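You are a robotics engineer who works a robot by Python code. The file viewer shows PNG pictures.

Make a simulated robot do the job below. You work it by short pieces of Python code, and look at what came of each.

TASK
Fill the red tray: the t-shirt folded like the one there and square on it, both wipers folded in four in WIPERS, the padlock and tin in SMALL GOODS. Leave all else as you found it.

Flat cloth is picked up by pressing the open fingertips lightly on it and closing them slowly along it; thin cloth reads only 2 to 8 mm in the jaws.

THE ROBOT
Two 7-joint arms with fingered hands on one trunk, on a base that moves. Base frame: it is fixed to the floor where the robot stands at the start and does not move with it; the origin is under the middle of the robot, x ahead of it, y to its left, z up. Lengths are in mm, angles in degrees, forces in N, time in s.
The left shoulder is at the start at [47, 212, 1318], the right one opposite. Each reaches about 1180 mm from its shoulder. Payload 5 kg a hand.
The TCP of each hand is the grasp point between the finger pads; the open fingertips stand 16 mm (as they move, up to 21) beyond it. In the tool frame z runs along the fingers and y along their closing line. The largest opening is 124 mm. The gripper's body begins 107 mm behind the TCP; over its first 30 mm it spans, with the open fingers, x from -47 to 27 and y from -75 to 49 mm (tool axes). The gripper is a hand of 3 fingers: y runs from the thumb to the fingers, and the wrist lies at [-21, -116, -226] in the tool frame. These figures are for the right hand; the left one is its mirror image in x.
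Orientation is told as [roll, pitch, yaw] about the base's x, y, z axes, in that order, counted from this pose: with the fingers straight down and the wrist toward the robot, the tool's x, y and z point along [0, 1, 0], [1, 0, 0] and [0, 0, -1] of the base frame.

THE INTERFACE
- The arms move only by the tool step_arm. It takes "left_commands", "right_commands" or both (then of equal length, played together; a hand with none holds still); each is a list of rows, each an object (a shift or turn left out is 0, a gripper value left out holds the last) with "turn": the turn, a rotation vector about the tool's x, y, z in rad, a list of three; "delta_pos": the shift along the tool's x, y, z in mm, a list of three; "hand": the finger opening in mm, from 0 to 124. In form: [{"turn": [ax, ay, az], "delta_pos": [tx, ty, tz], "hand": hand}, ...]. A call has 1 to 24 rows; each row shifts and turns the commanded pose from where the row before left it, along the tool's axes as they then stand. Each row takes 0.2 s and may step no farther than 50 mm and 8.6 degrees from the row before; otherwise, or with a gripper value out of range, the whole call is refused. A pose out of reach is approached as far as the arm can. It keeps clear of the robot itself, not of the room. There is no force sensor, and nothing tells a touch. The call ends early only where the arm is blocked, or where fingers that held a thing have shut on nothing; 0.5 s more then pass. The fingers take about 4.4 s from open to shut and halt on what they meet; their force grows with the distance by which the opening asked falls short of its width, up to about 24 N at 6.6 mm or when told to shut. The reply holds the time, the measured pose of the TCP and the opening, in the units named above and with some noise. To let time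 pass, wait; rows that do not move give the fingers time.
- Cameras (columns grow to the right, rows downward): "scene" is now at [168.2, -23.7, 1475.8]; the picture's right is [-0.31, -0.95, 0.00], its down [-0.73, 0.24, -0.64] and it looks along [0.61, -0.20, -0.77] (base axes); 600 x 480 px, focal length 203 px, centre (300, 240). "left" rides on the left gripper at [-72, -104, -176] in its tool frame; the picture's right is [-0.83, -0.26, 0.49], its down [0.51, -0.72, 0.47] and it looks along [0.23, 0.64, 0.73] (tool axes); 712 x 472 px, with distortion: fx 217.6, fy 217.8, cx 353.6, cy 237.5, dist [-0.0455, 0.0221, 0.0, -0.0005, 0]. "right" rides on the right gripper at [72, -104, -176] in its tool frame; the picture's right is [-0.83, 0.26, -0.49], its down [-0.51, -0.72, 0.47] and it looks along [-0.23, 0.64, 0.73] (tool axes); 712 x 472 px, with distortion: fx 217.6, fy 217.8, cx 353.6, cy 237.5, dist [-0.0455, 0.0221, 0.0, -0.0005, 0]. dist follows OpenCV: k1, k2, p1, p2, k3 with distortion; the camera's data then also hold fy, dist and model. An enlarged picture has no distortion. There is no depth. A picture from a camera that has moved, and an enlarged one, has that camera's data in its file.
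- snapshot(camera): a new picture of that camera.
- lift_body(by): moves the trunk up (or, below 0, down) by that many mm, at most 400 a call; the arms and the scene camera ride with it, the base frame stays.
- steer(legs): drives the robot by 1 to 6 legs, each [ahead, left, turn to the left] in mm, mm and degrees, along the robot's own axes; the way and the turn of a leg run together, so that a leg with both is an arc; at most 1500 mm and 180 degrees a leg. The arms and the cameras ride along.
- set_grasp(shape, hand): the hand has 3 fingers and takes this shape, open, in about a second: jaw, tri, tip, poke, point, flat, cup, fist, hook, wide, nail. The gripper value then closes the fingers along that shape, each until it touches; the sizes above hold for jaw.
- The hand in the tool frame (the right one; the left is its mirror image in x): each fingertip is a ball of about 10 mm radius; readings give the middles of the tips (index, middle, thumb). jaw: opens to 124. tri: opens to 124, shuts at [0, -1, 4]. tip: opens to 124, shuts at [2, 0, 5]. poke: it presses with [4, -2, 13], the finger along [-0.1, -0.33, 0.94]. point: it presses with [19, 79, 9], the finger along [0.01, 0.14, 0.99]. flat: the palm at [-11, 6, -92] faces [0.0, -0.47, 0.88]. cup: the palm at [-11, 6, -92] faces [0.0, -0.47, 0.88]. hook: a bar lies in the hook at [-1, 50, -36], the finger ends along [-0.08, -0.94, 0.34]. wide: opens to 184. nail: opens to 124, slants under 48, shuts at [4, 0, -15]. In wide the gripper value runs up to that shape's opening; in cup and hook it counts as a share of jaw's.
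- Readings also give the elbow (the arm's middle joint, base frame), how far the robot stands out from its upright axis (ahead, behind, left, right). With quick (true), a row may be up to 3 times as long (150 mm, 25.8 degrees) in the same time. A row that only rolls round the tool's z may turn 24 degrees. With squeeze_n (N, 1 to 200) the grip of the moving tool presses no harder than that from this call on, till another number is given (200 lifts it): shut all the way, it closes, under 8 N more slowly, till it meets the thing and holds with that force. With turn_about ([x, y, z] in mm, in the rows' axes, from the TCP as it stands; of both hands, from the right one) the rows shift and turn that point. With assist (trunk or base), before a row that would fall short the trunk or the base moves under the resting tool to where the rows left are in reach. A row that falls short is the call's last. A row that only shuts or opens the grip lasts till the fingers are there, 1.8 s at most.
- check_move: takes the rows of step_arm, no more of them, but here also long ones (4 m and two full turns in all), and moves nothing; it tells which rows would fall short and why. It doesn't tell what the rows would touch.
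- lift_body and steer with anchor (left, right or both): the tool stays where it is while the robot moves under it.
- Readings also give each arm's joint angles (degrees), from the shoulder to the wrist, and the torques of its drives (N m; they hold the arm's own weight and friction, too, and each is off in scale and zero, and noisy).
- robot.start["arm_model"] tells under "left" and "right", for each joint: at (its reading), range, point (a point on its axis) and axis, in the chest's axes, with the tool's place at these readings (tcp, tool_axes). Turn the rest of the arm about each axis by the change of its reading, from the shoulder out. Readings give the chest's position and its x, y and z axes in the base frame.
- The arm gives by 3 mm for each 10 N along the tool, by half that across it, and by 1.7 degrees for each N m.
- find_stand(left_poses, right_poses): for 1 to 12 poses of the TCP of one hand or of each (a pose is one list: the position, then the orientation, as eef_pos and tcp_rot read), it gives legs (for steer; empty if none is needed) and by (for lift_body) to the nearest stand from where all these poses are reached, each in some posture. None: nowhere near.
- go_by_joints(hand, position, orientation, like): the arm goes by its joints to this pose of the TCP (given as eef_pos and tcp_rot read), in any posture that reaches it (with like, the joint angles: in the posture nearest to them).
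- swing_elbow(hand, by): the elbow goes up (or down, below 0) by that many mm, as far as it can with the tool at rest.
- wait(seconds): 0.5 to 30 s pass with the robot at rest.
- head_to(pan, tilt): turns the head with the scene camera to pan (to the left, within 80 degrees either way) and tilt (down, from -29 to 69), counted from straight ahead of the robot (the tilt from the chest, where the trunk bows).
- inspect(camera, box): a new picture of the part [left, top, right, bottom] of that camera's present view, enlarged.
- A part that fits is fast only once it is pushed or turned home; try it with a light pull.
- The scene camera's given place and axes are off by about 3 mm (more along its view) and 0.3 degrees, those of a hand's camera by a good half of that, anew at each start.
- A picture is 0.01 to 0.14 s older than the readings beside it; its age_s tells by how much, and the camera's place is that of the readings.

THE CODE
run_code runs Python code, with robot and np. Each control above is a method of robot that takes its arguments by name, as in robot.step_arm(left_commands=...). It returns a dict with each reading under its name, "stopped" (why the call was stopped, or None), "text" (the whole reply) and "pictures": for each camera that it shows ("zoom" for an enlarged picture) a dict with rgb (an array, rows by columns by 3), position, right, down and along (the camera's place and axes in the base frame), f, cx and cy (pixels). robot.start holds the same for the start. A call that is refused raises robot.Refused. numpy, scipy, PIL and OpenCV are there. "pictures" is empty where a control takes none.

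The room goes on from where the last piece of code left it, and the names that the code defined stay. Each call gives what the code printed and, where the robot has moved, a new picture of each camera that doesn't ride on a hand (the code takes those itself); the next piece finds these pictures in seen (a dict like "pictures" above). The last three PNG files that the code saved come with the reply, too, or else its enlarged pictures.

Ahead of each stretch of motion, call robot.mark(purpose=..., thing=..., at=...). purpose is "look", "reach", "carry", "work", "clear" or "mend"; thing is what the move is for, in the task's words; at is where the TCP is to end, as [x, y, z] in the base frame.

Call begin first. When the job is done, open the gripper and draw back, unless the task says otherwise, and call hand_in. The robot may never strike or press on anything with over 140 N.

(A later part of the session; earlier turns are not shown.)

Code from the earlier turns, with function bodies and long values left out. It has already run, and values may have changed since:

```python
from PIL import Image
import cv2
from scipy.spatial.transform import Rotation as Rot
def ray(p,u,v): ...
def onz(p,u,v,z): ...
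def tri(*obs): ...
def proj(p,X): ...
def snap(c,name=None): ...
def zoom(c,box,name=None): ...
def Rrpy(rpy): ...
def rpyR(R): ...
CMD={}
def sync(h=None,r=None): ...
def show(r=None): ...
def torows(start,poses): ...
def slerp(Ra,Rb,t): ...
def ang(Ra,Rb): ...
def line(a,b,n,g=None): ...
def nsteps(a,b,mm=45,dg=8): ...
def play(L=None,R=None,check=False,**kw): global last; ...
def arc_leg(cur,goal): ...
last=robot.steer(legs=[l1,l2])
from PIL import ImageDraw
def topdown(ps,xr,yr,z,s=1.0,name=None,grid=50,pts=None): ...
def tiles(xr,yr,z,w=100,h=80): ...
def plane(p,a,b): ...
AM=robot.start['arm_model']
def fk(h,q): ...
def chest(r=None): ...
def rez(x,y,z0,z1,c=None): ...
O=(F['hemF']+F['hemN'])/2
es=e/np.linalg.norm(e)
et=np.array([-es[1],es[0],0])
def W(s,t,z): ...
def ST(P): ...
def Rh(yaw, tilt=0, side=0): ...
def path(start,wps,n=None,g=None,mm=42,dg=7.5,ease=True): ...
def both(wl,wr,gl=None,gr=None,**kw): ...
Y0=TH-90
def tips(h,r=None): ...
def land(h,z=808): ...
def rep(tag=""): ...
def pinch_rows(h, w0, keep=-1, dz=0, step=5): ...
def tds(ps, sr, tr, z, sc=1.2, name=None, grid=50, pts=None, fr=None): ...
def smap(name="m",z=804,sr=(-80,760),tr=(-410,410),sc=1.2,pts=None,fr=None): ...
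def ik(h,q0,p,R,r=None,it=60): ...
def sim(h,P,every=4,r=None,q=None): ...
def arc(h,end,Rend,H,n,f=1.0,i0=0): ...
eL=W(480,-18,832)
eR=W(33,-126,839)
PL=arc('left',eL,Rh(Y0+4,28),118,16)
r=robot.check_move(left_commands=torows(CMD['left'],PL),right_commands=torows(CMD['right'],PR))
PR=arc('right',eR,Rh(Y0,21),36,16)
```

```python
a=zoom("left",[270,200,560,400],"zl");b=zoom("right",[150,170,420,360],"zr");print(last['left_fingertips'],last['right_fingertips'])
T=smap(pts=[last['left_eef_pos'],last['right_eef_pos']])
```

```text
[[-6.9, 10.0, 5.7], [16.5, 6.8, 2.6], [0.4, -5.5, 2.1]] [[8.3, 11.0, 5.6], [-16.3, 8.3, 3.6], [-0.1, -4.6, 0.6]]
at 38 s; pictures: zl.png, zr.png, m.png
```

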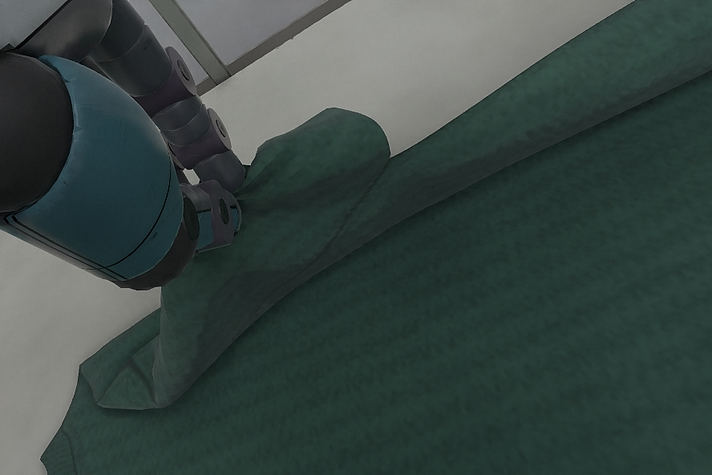

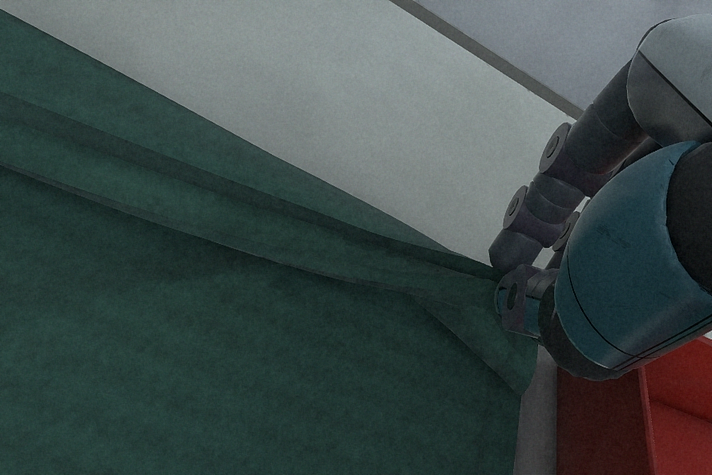

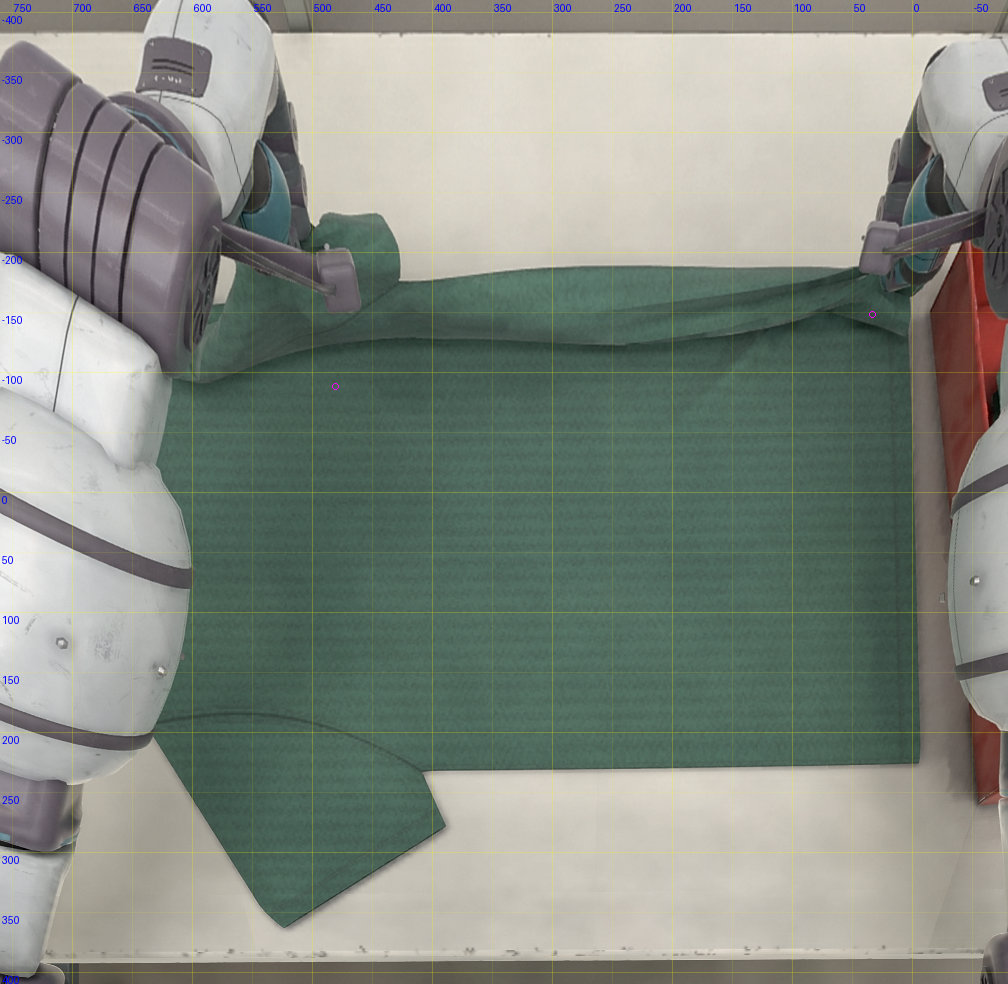

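```python
eL=W(502,-5,862);eR=W(28,-108,848)
PL,PR=both([(W(497,-40,900),Rh(Y0+1,24)),(eL,Rh(Y0+4,26))],[(eR,Rh(Y0,19))],mm=20)
robot.mark(purpose="work",thing="t-shirt",at=[float(x) for x in eL])
play(PL,PR);show()
a=zoom("left",[270,150,620,420],"zl");b=zoom("right",[50,120,420,400],"zr")
T=smap(pts=[last['left_eef_pos'],last['right_eef_pos']])
```

```text
t 39.5 stopped: None base [1527.3, 794.3, -85.8] chest [1531.8, 769.6, 1325.3]
  left [1781.4, 120.1, 861.5] [-0.2, -25.8, -82.3] w 0.0 elb [1942.9, 713.9, 885.1] q [23.0, 25.3, -18.9, 117.7, -7.4, -57.8, 36.9]
  right [1316.0, -13.3, 847.5] [0.1, -18.7, -86.2] w 3.0 elb [1167.8, 575.1, 893.9] q [33.6, 20.9, -9.5, 100.9, 10.7, -57.1, 15.4]
at 40 s; pictures: scene, zl.png, zr.png, m.png
```

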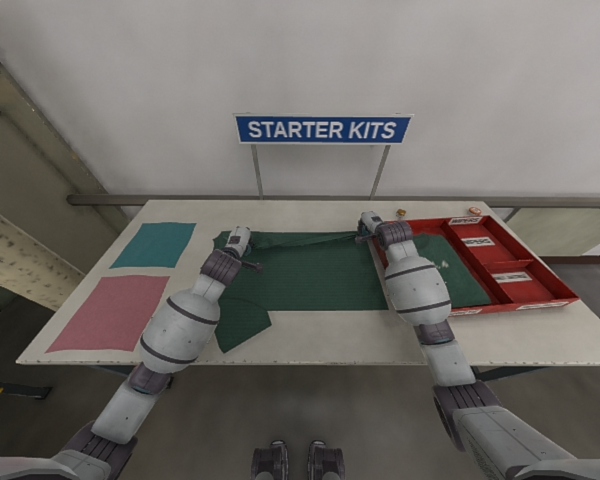

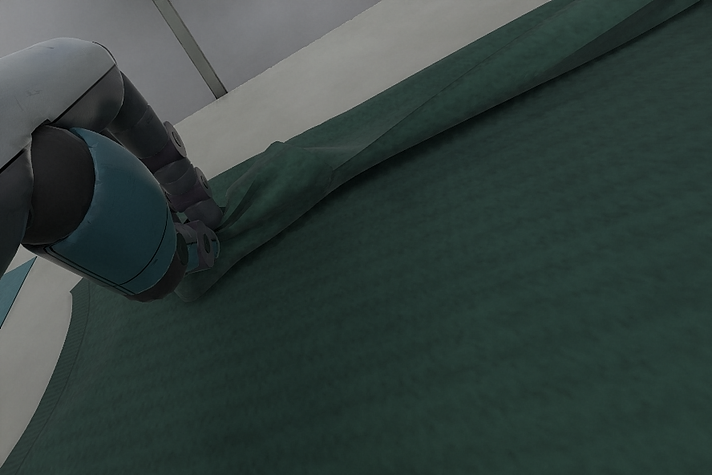

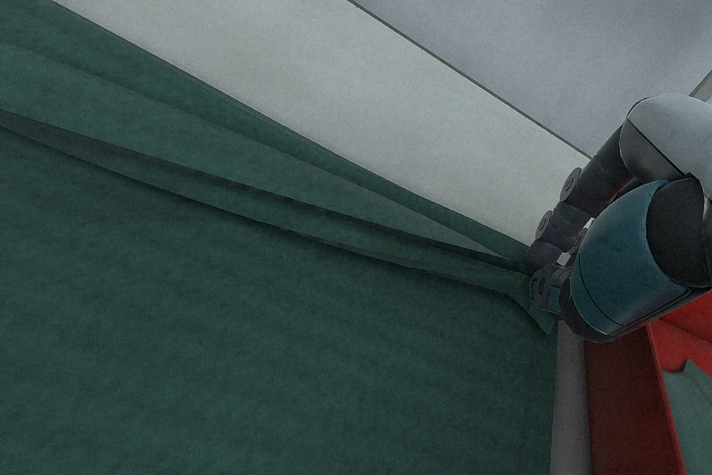

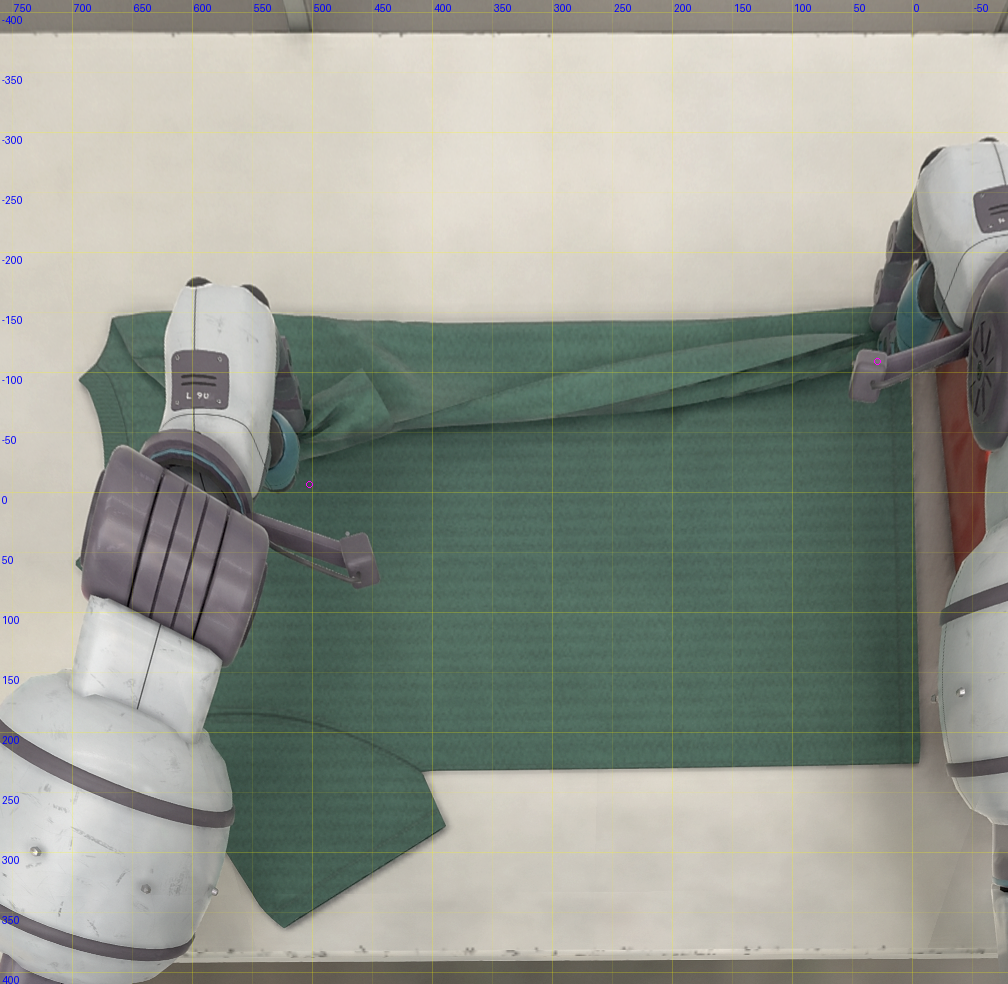

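```python
eL=W(498,4,833);eR=W(30,-104,837)
PL,PR=both([(eL,Rh(Y0+4,26))],[(eR,Rh(Y0,21))],mm=14)
play(PL,PR)
robot.mark(purpose="clear",thing="t-shirt",at=[float(x) for x in W(500,110,900)])
def rel(h,sgn,w=34,til=None):
    p,R=CMD[h];R2=til if til is not None else R;out=[]
    n=6
    for i in range(1,n+1):
        out.append((p+sgn*et*(w/2+2)*i/n+np.array([0,0,1.*i/n]),slerp(R,R2,i/n),float(w)))
    return out
PL=rel('left',1,til=Rh(Y0+4,16));PR=rel('right',1,til=Rh(Y0,12))
PL+=path(PL[-1][:2],[(PL[-1][0]+et*35+[0,0,4],Rh(Y0+4,12)),(W(505,110,905),Rh(Y0+4,5))],n=8,mm=25)
PR+=path(PR[-1][:2],[(PR[-1][0]+et*35+[0,0,2],Rh(Y0,8)),(W(40,30,915),Rh(Y0,3))],n=8,mm=25)
play(PL,PR);show()
a=zoom("left",[270,100,620,380],"zl");b=zoom("right",[50,80,420,360],"zr")
T=smap()
```

```text
t 44.4 stopped: None base [1527.3, 794.3, -85.8] chest [1531.6, 769.9, 1325.9]
  left [1776.6, 235.3, 904.2] [-0.1, -5.2, -82.2] w 34.0 elb [1976.1, 707.0, 904.0] q [24.3, 29.5, -16.6, 131.7, 10.1, -88.6, 33.7]
  right [1318.7, 125.2, 914.7] [-0.1, -3.1, -86.3] w 33.7 elb [1133.9, 594.9, 901.1] q [30.9, 24.9, -7.8, 120.5, 17.5, -88.0, 18.9]
at 44 s; pictures: scene, zl.png, zr.png, m.png
```

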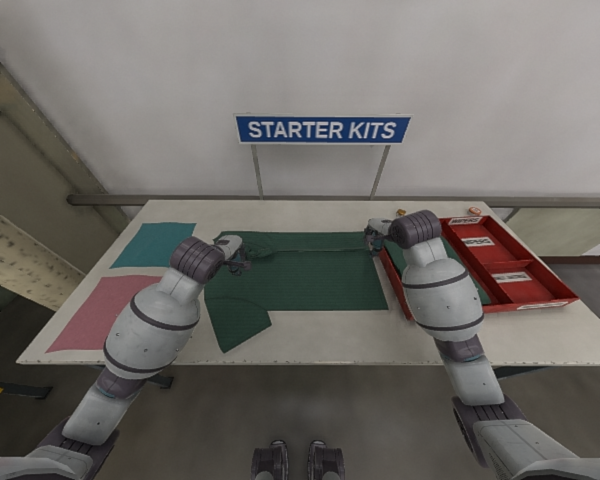

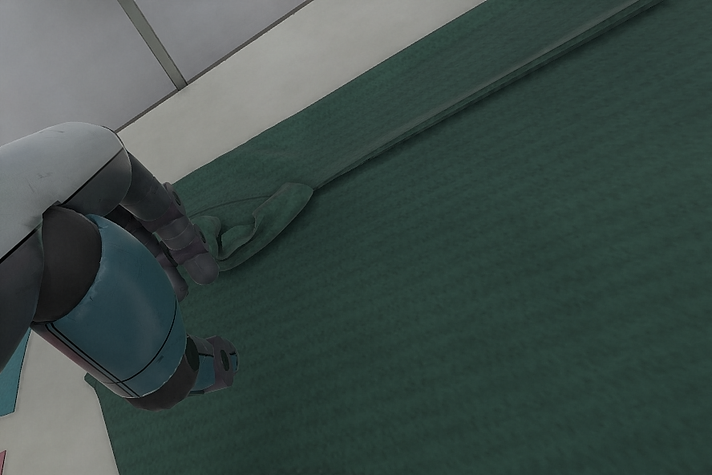

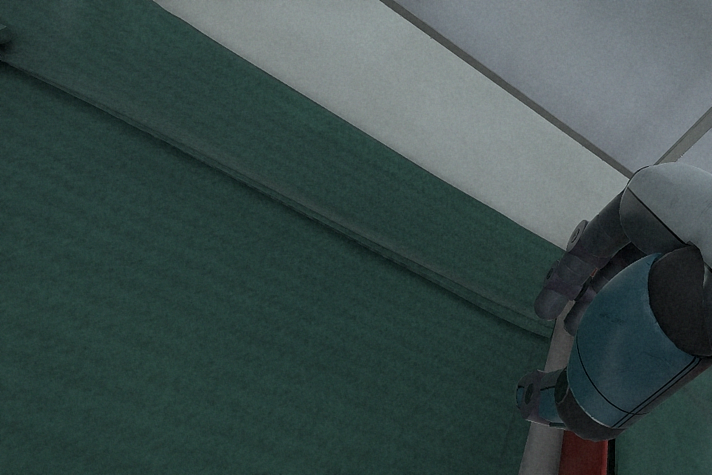

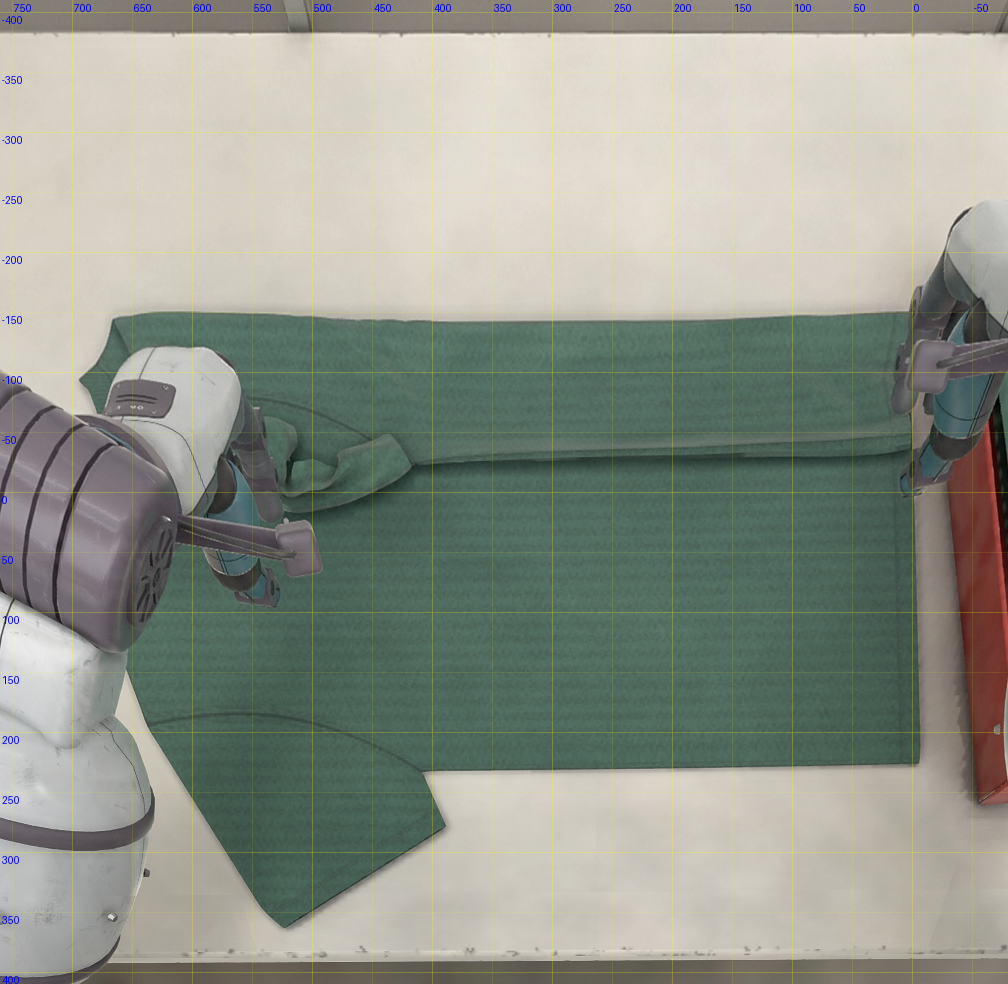

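```python
a=zoom("left",[320,175,460,275],"zl");b=zoom("right",[0,60,130,150],"zr");c=zoom("scene",[205,220,295,285],"zs")
```

```text
at 44 s; pictures: zl.png, zr.png, zs.png
```

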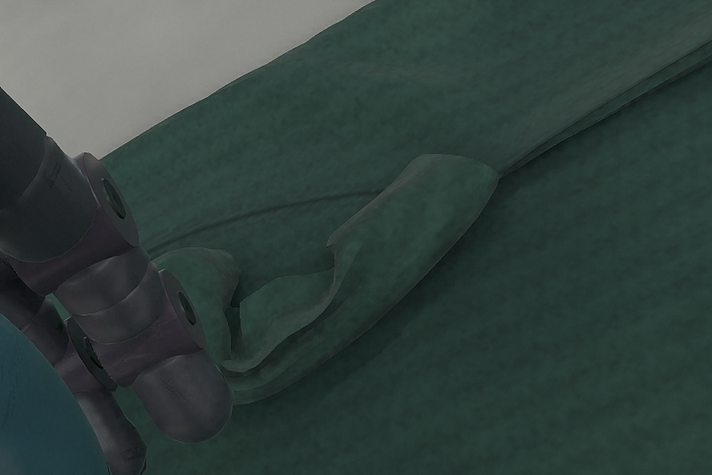

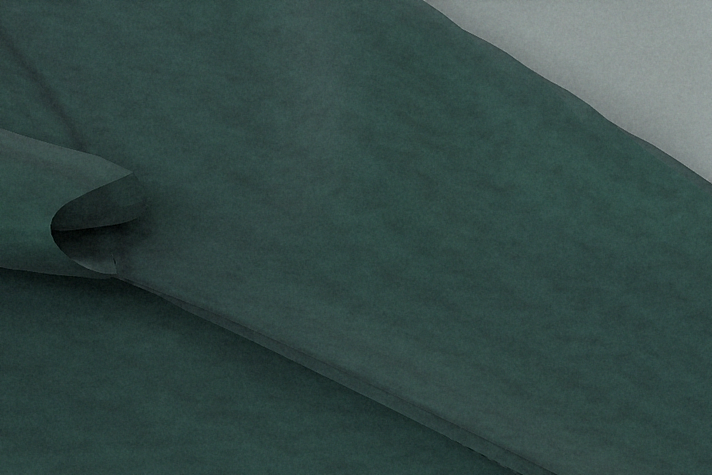

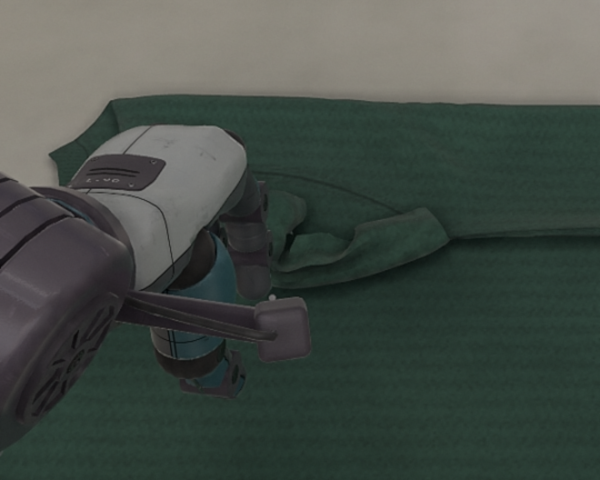

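```python
Rb=Rh(Y0-70,1)
P1=path(CMD['left'],[(W(512,-60,880),Rh(Y0-62,1)),(W(512,-92,850),Rb),(W(512,-92,826),Rb)],g=56)
P2=path(P1[-1][:2],[(W(512,70,824),Rb)],mm=18)
P3=path(P2[-1][:2],[(W(515,150,850),Rh(Y0-55,0)),(W(520,290,862),Rh(Y0-25,0)),(W(520,322,850),Rh(Y0-20,0))],g=40)
q=sim('left',P1+P2+P3+line(P3[-1],(W(520,322,811),P3[-1][1]),2),5)
print(len(P1),len(P2),len(P3))
def chk(h,P,k=None):
    k=k or int(np.ceil(len(P)/24));Q=P[k-1::k]
    if len(P)%k: Q=Q+[P[-1]]
    print(robot.check_move(**{h+'_commands':torows(CMD[h],Q[:24])})['text'].split('\n')[0])
c0=dict(CMD);CMD['left']=(W(520,322,811),P3[-1][1])
PA=arc('left',W(525,-60,835),Rh(Y0-10,-15),140,16);CMD.update(c0)
sim('left',PA,2,q=q)
chk('left',P1+P2+P3+line(P3[-1],(W(520,322,811),P3[-1][1]),2)+PA)
```

```text
left 0 tcp [1777.8  231.4  904.9] err 0 q [ 25.  31. -16. 131.  14. -87.  31.] elb [1985.  704.  910.] wr [1789.  367. 1120.]
left 5 tcp [1787.7  150.5  897.2] err 0 q [ 38.  38. -20. 113.  48. -73.  -4.] elb [2043.  628.  970.] wr [1870.  248. 1117.]
left 10 tcp [1797.    35.2  846.1] err 0 q [ 58.  31. -30.  77.  73. -77. -53.] elb [1997.  496. 1014.] wr [1915.   64. 1070.]
left 15 tcp [1793.3   91.8  825.3] err 0 q [ 50.  35. -29.  86.  72. -75. -50.] elb [2020.  547.  994.] wr [1912.  120. 1049.]
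left 20 tcp [1788.   172.6  824.3] err 0 q [ 41.  41. -27. 100.  72. -73. -44.] elb [2055.  614.  987.] wr [1906.  201. 1048.]
left 25 tcp [1783.7  291.7  852. ] err 0 q [ 23.  49. -19. 124.  59. -67. -16.] elb [2103.  731. 1003.] wr [1884.  353. 1078.]
left 29 tcp [1779.2  430.3  858.8] err 27 q [ -6.  47.  -6. 143.  28. -69.  19.] elb [2085.  892. 1007.] wr [1846.  525. 1070.]
left 30 tcp [1777.9  448.8  850. ] err 42 q [-10.  46.  -5. 143.  24. -68.  21.] elb [2074.  919. 1007.] wr [1844.  543. 1052.]
left 31 tcp [1777.9  448.8  830.5] err 19 q [-10.  45.  -7. 143.  22. -66.  20.] elb [2068.  925. 1003.] wr [1837.  549. 1045.]
left 32 tcp [1777.9  448.8  811. ] err 0 q [-11.  44.  -8. 143.  21. -64.  20.] elb [2062.  930. 1000.] wr [1831.  554. 1037.]
12 11 8
left 0 tcp [1778.6  440.1  838.9] err 20 q [ -8.  45.  -7. 143.  23. -69.  21.] elb [2069.  909.  996.] wr [1836.  537. 1055.]
left 1 tcp [1779.7  426.1  866. ] err 32 q [ -3.  45.  -7. 143.  27. -75.  23.] elb [2074.  880.  991.] wr [1839.  514. 1078.]
left 2 tcp [1781.2  406.9  891.4] err 31 q [  4.  46.  -7. 143.  30. -80.  24.] elb [2078.  843.  983.] wr [1839.  490. 1106.]
left 3 tcp [1783.1  383.2  914.1] err 18 q [ 11.  45.  -9. 143.  34. -86.  25.] elb [2078.  801.  977.] wr [1835.  467. 1138.]
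left 4 tcp [1785.2  355.6  933.3] err 0 q [ 18.  44. -10. 143.  37. -90.  25.] elb [2075.  758.  972.] wr [1829.  445. 1167.]
left 6 tcp [1790.2  292.2  958.2] err 0 q [ 31.  42. -14. 135.  40. -96.  25.] elb [2062.  679.  971.] wr [1831.  375. 1195.]
left 8 tcp [1795.5  224.6  962.4] err 0 q [ 40.  38. -18. 125.  40. -98.  23.] elb [2043.  617.  975.] wr [1833.  301. 1202.]
left 10 tcp [1800.5  161.2  945.5] err 0 q [ 46.  35. -21. 114.  39. -96.  20.] elb [2022.  573.  979.] wr [1835.  230. 1188.]
left 12 tcp [1804.6  109.9  910.1] err 0 q [ 49.  32. -24. 104.  36. -93.  17.] elb [2001.  544.  980.] wr [1836.  172. 1155.]
left 14 tcp [1807.2   76.7  861.8] err 0 q [ 51.  29. -27.  95.  34. -89.  15.] elb [1981.  528.  977.] wr [1836.  131. 1109.]
left 15 tcp [1807.9   68.   835. ] err 0 q [ 51.  28. -27.  91.  33. -87.  15.] elb [1973.  525.  974.] wr [1835.  119. 1083.]
left hand would fall short: row 10, 12 (row 10: joint 4 at its end (1 is at the shoulder); short by 11.0 mm and 2.0 degrees; another posture of the arm reaches the last pose; with assist the robot looks for a place from which the rows are in reach)
at 44 s; pictures: scene
```

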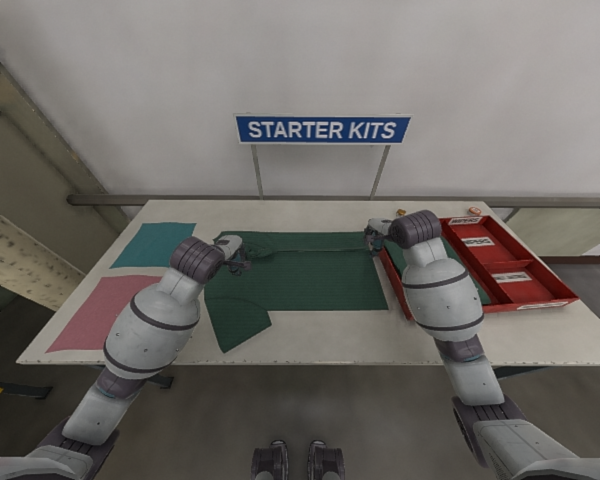

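```python
P2=path(P1[-1][:2],[(W(512,70,824),Rb),(W(515,115,828),Rb),(W(520,190,885),Rh(Y0-40,0))],mm=22)
robot.mark(purpose="work",thing="t-shirt",at=[float(x) for x in W(512,100,826)])
play(P1+P2);show()
a=zoom("left",[250,60,620,340],"zl");c=zoom("scene",[195,220,315,316],"zs")
T=smap()
```

```text
t 51.6 stopped: None base [1527.3, 794.3, -85.8] chest [1531.5, 769.6, 1325.0]
  left [1787.6, 316.6, 884.9] [0.0, -0.2, -126.1] w 54.4 elb [2098.2, 763.0, 995.1] q [17.6, 48.4, -12.2, 131.9, 50.4, -70.9, -0.8]
  right [1318.9, 125.1, 914.6] [0.0, -3.1, -86.2] w 33.7 elb [1134.0, 595.1, 900.1] q [31.0, 24.9, -7.7, 120.5, 17.6, -88.1, 18.8]
at 52 s; pictures: scene, zl.png, zs.png, m.png
```

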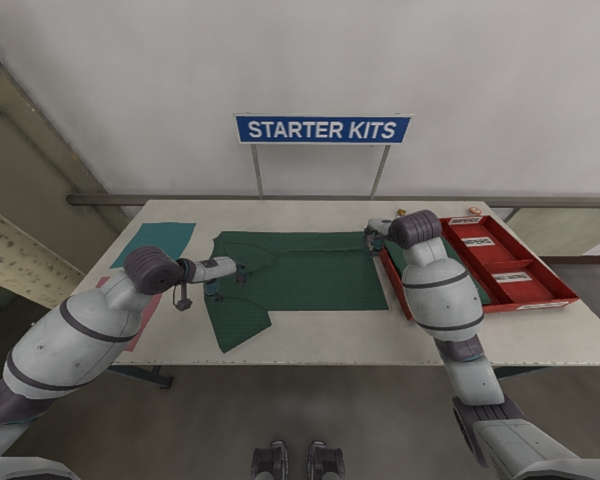

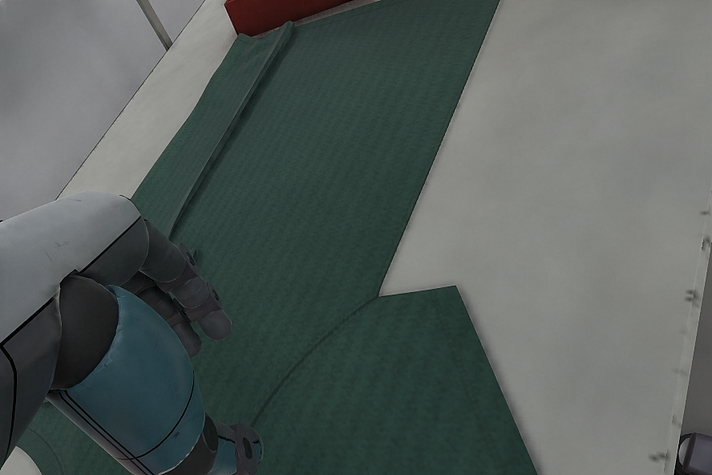

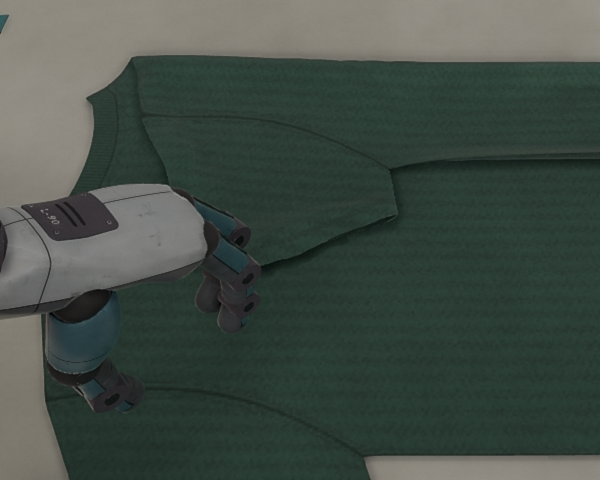

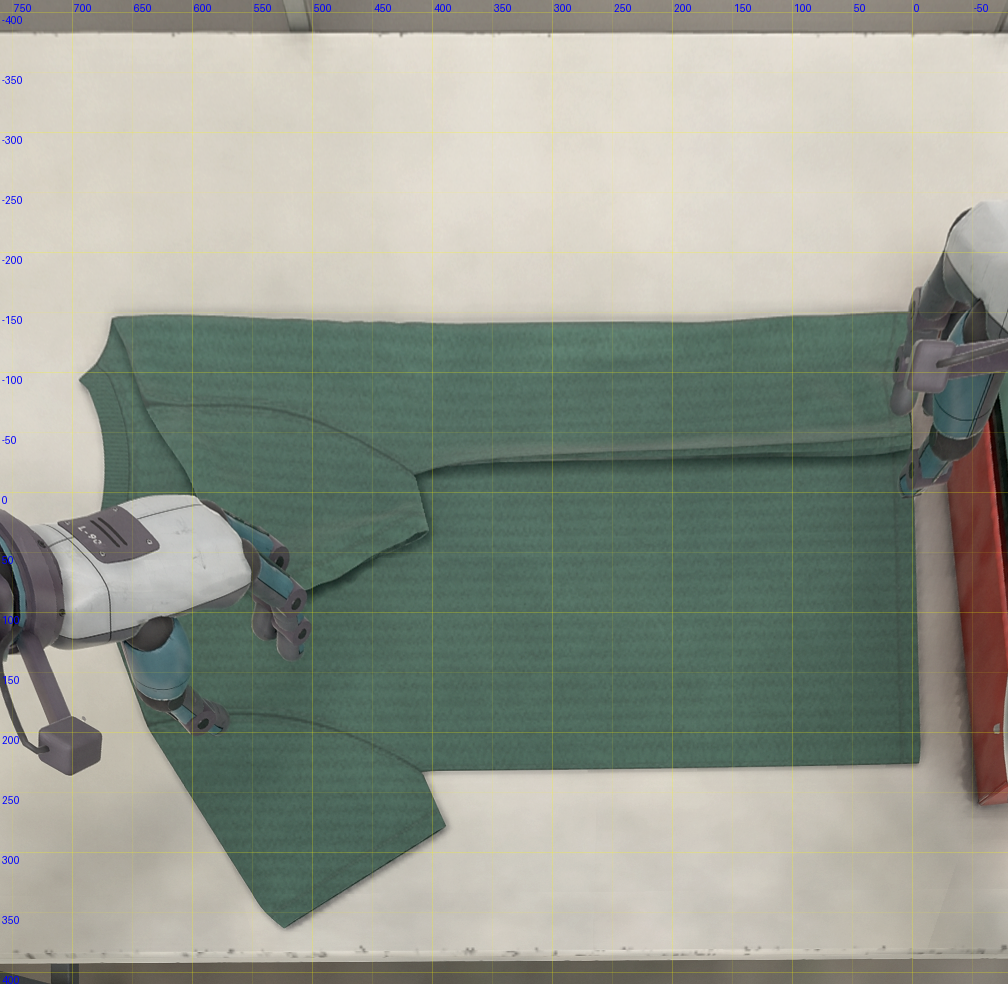

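```python
robot.mark(purpose="reach",thing="t-shirt",at=[1780,420,885])
last=robot.steer(legs=[[-100,0,0]]);sync();show()
T=smap(pts=[last['left_eef_pos'],last['right_eef_pos']])
L=snap("left");R=snap("right")
tds([L],(380,700),(180,420),800,3,"tl",pts=land('left'));tds([R],(-80,240),(60,300),806,3,"tr",pts=land('right'))
```

```text
t 53.4 stopped: None base [1522.6, 899.8, -86.1] chest [1524.4, 872.0, 1325.3]
  left [1780.4, 419.1, 884.4] [-0.1, -0.1, -126.1] w 54.4 elb [2091.1, 866.1, 994.9] q [17.6, 48.4, -12.2, 131.8, 50.4, -70.9, -0.8]
  right [1311.3, 227.9, 913.8] [0.0, -3.1, -86.2] w 33.3 elb [1126.9, 698.0, 899.9] q [31.0, 24.9, -7.8, 120.5, 17.6, -88.1, 18.8]
at 53 s; pictures: scene, m.png, tl.png, tr.png
```

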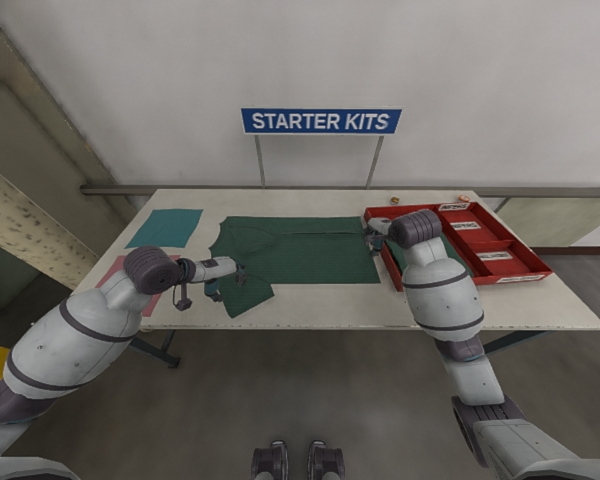

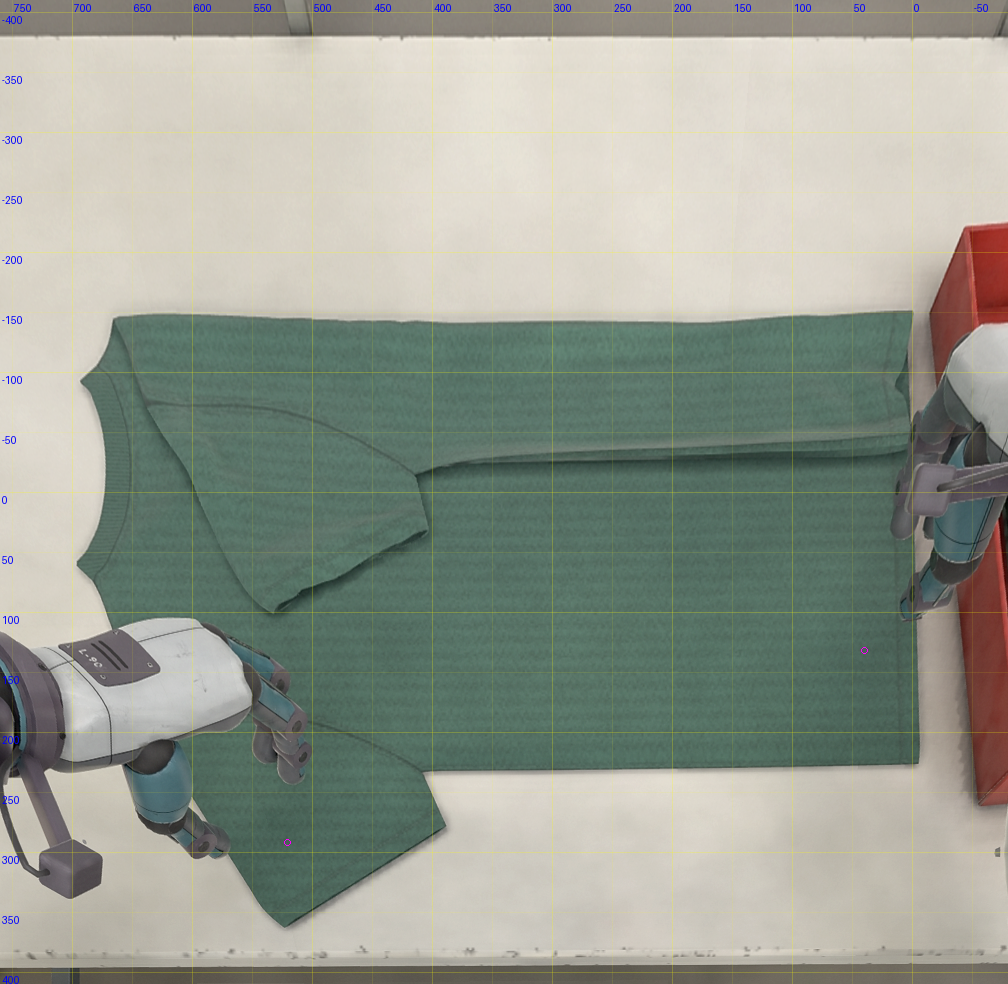

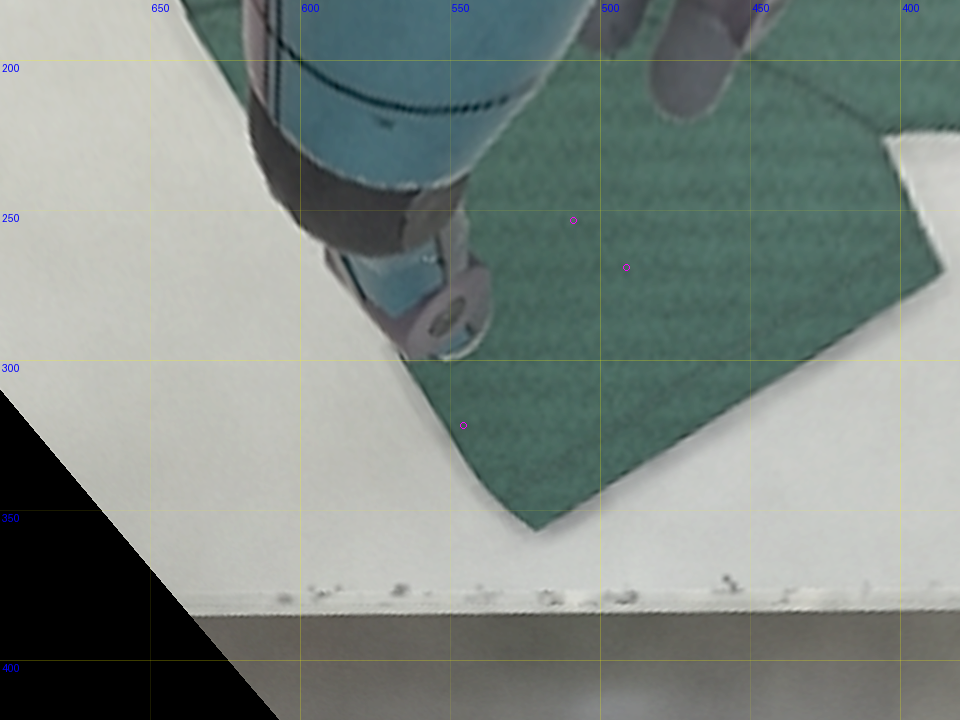

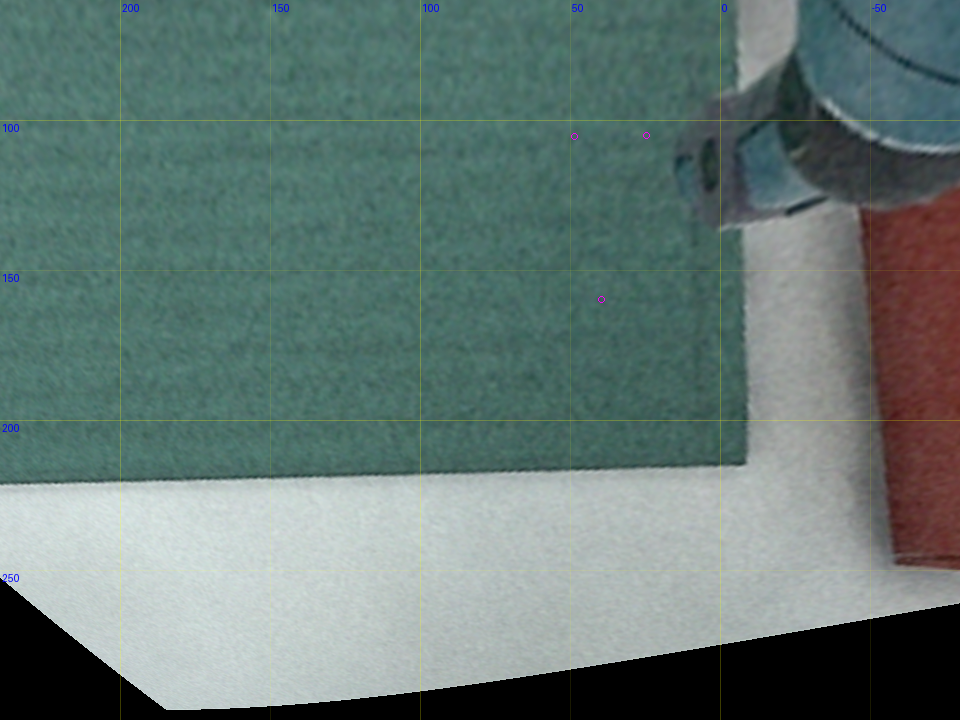

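```python
def touch(hs=('left','right'),step=3.5,thr=1.6,maxn=6):
    for k in range(maxn):
        e={h:last[h+'_eef_pos'][2]-CMD[h][0][2] for h in hs}
        todo=[h for h in hs if e[h]<thr]
        if not todo: break
        play(*[[(CMD[h][0]-[0,0,step if e[h]<0.8 else 2.0],CMD[h][1])] if h in todo else None for h in('left','right')])
    rep("touch")
gL=W(512,316,815);gR=W(24,181,821)
PL,PR=both([(gL+[0,0,22],Rh(Y0-16,1)),(gL,Rh(Y0-15,1))],[(gR+[0,0,22],Rh(Y0,1)),(gR,Rh(Y0,1))],40,40,mm=18)
chk('left',PL);chk('right',PR)
robot.mark(purpose="reach",thing="t-shirt",at=[float(x) for x in gL])
play(PL,PR);rep();touch()
zL3=zoom("left",[300,200,480,360],"zl");zR3=zoom("right",[230,200,410,360],"zr")
```

```text
every row is in reach
every row is in reach
 left cmd [1770.3  442.3  815. ] err [-0.   1.6  0.7] rot [ 0.  -0.  -0.2] w 39.2 tipz [4.9 4.3 3. ] tq [10.29, 6.16, 10.26, 17.82, -0.08, 0.77, 0.5]
 right cmd [1292.2  275.7  821. ] err [-0.3  0.8  0.8] rot [ 0.1 -0.2  0.1] w 39.2 tipz [4.4 5.  2.9] tq [21.81, 17.25, 8.75, 20.41, -0.19, 1.51, 0.06]
touch left cmd [1770.3  442.3  811.5] err [-0.1  1.8  3.6] rot [ 0.   0.2 -0.2] w 39.6 tipz [4.9 4.3 1.5] tq [7.8, 5.83, 8.42, 14.24, 0.24, -0.25, 0.56]
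touch right cmd [1292.2  275.7  817.5] err [-0.5  1.1  3.1] rot [ 0.1 -0.2  0.1] w 39.6 tipz [5.1 5.  4.1] tq [18.55, 17.85, 6.92, 16.81, 0.11, 0.5, -0.02]
at 56 s; pictures: scene, zl.png, zr.png
```

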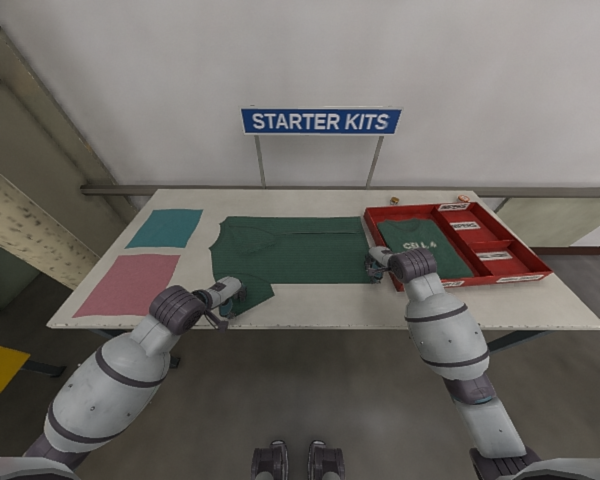

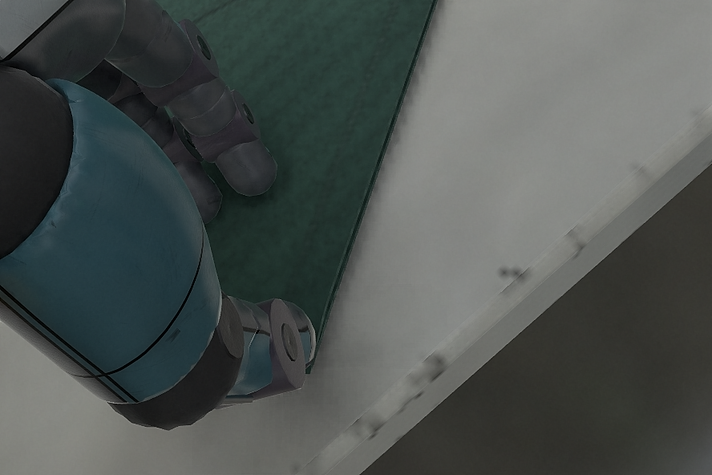

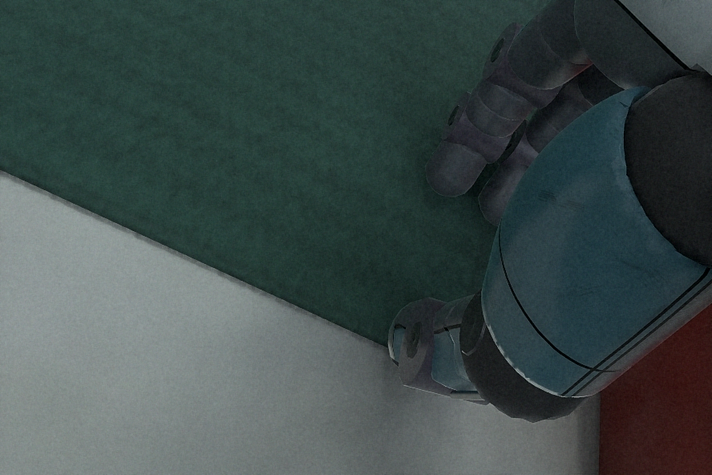

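```python
def pinch2(h,w0,keep,step=5,dz=0):
    P=pinch_rows(h,w0,keep,dz,step);G=[float(w0)]+[p[2] for p in P]
    P=P+[P[-1]]
    return [(p[0],p[1],g) for p,g in zip(P,G)]
play(pinch2('left',40,1.1),pinch2('right',40,1.1));rep("shut");print(last['left_fingertips'],last['right_fingertips'])
zL3=zoom("left",[300,200,480,360],"zl");zR3=zoom("right",[230,200,410,360],"zr")
T=smap(pts=[last['left_eef_pos'],last['right_eef_pos']]);print(ST(last['left_eef_pos']),ST(last['right_eef_pos']))
```

```text
shut left cmd [1766.   420.7  811.5] err [-0.3  1.8  2.9] rot [-0.1 -0.2 -0.3] w 6.3 tipz [4.3 3.  0.3] tq [11.08, 5.75, 9.78, 15.35, -0.13, 0.0, 0.47]
shut right cmd [1293.6  253.8  817.5] err [0.5 1.9 2.8] rot [ 0.1 -0.3  0.1] w 8.9 tipz [4.1 4.  0.6] tq [22.92, 17.01, 8.64, 18.48, -0.19, 1.17, 0.02]
[[-7.6, 12.8, 4.3], [15.4, 9.2, 3.0], [-0.9, -4.3, 0.3]] [[9.1, 13.6, 4.1], [-16.1, 12.8, 4.0], [2.1, -6.4, 0.6]]
[506.1 296.5] [ 24.6 160.9]
at 60 s; pictures: scene, zl.png, zr.png, m.png
```

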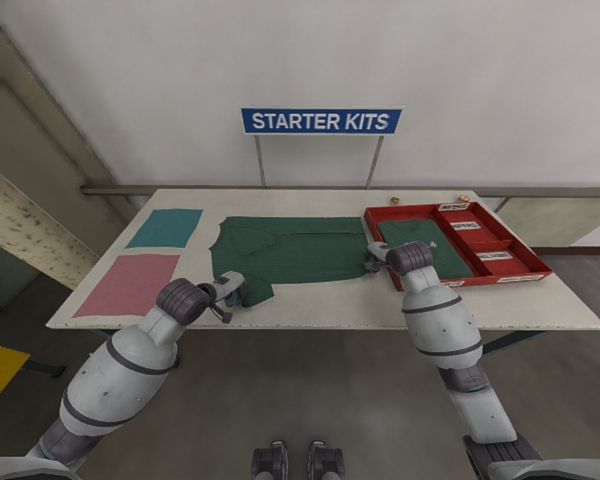

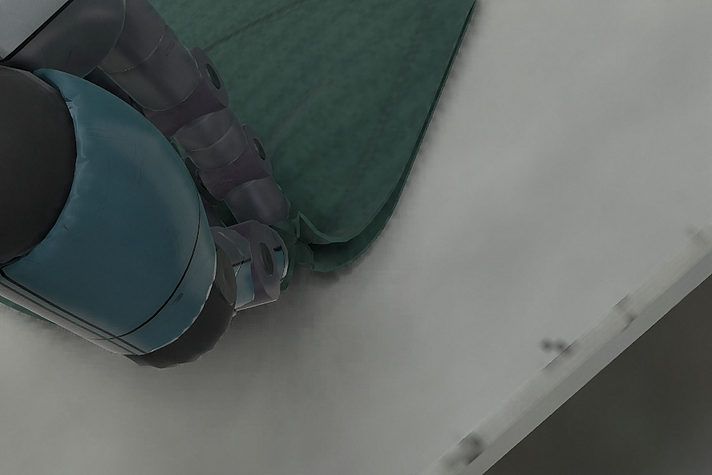

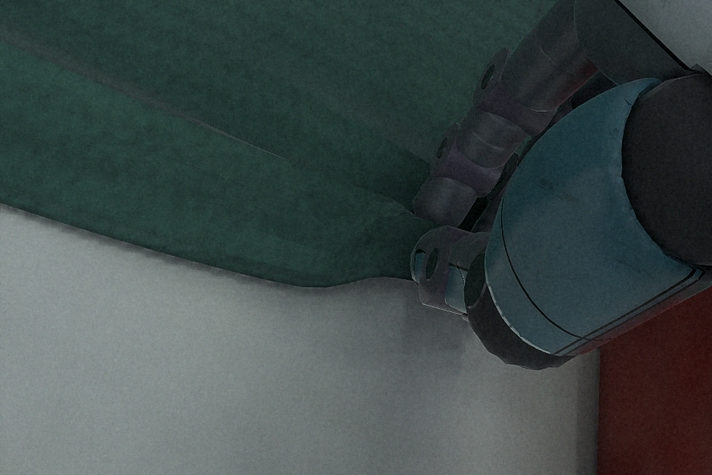

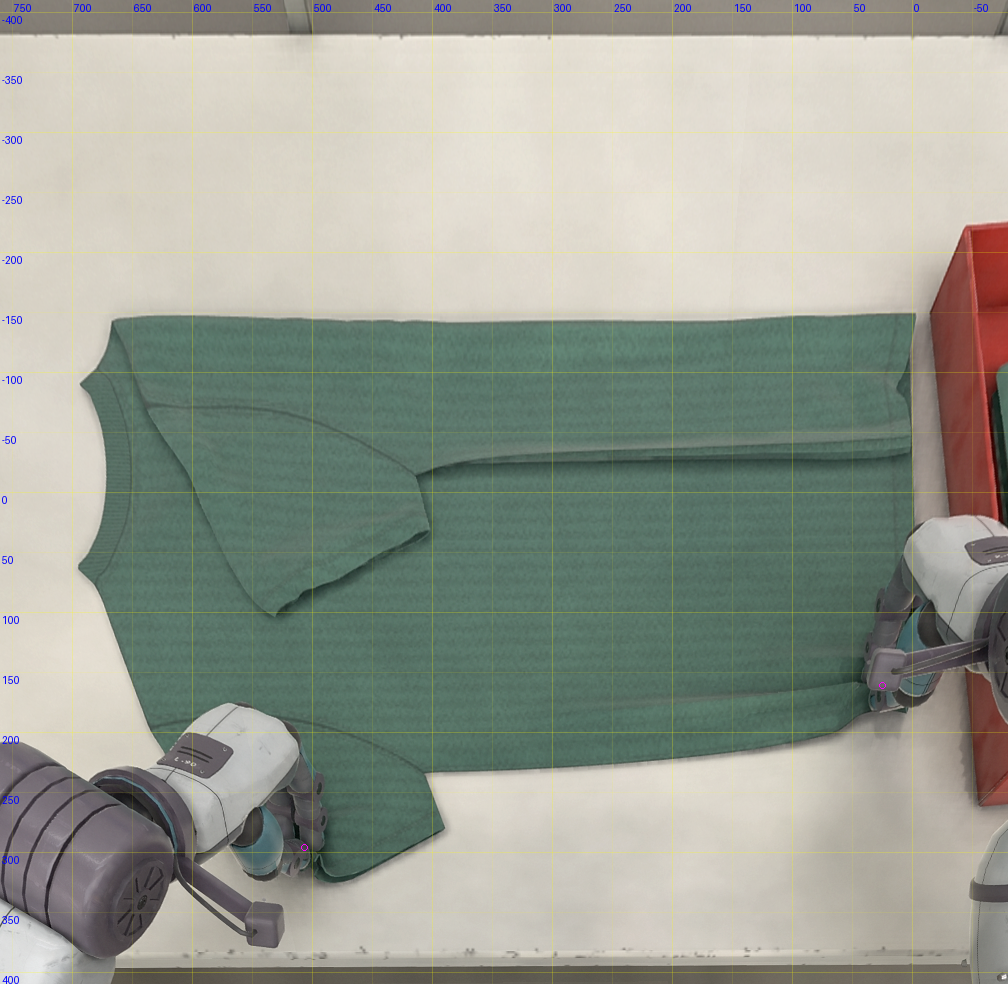

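```python
eL=W(522,-42,852);eR=W(22,72,843)
PL=arc('left',eL,Rh(Y0-8,-12),135,18);PR=arc('right',eR,Rh(Y0,-12),34,18)
# spread the hands early so that the flap's edge stays taut
PL=[(p+es*14*np.sin(np.pi*(i+1)/18),R,g) for i,(p,R,g) in enumerate(PL)]
r=robot.check_move(left_commands=torows(CMD['left'],PL),right_commands=torows(CMD['right'],PR));print(r['text'])
if 'fall short' not in r['text']:
    robot.mark(purpose="work",thing="t-shirt",at=[float(x) for x in eL])
    play(PL,PR);show()
    a=zoom("left",[270,150,712,472],"zl");b=zoom("right",[0,100,440,400],"zr")
    T=smap(pts=[last['left_eef_pos'],last['right_eef_pos']])
```

```text
every row is in reach
left fingertips at the last pose, as now bent (base frame): [[1794.0, 76.0, 847.0], [1818.0, 77.0, 848.0], [1803.0, 91.0, 854.0]]
right fingertips at the last pose, as now bent (base frame): [[1306.0, 156.0, 837.0], [1282.0, 155.0, 838.0], [1299.0, 174.0, 844.0]]
t 67.3 stopped: None base [1522.6, 899.9, -86.1] chest [1524.0, 873.2, 1325.3]
  left [1803.0, 86.4, 852.6] [-0.1, 11.7, -94.2] w 5.9 elb [1923.1, 572.0, 991.2] q [58.0, 22.0, -25.1, 78.9, 29.2, -82.8, 10.6]
  right [1297.1, 168.3, 843.9] [-0.2, 11.7, -86.4] w 8.9 elb [1147.9, 626.1, 923.0] q [41.1, 23.2, -11.5, 99.8, 21.6, -91.7, 14.6]
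at 68 s; pictures: scene, zl.png, zr.png, m.png
```

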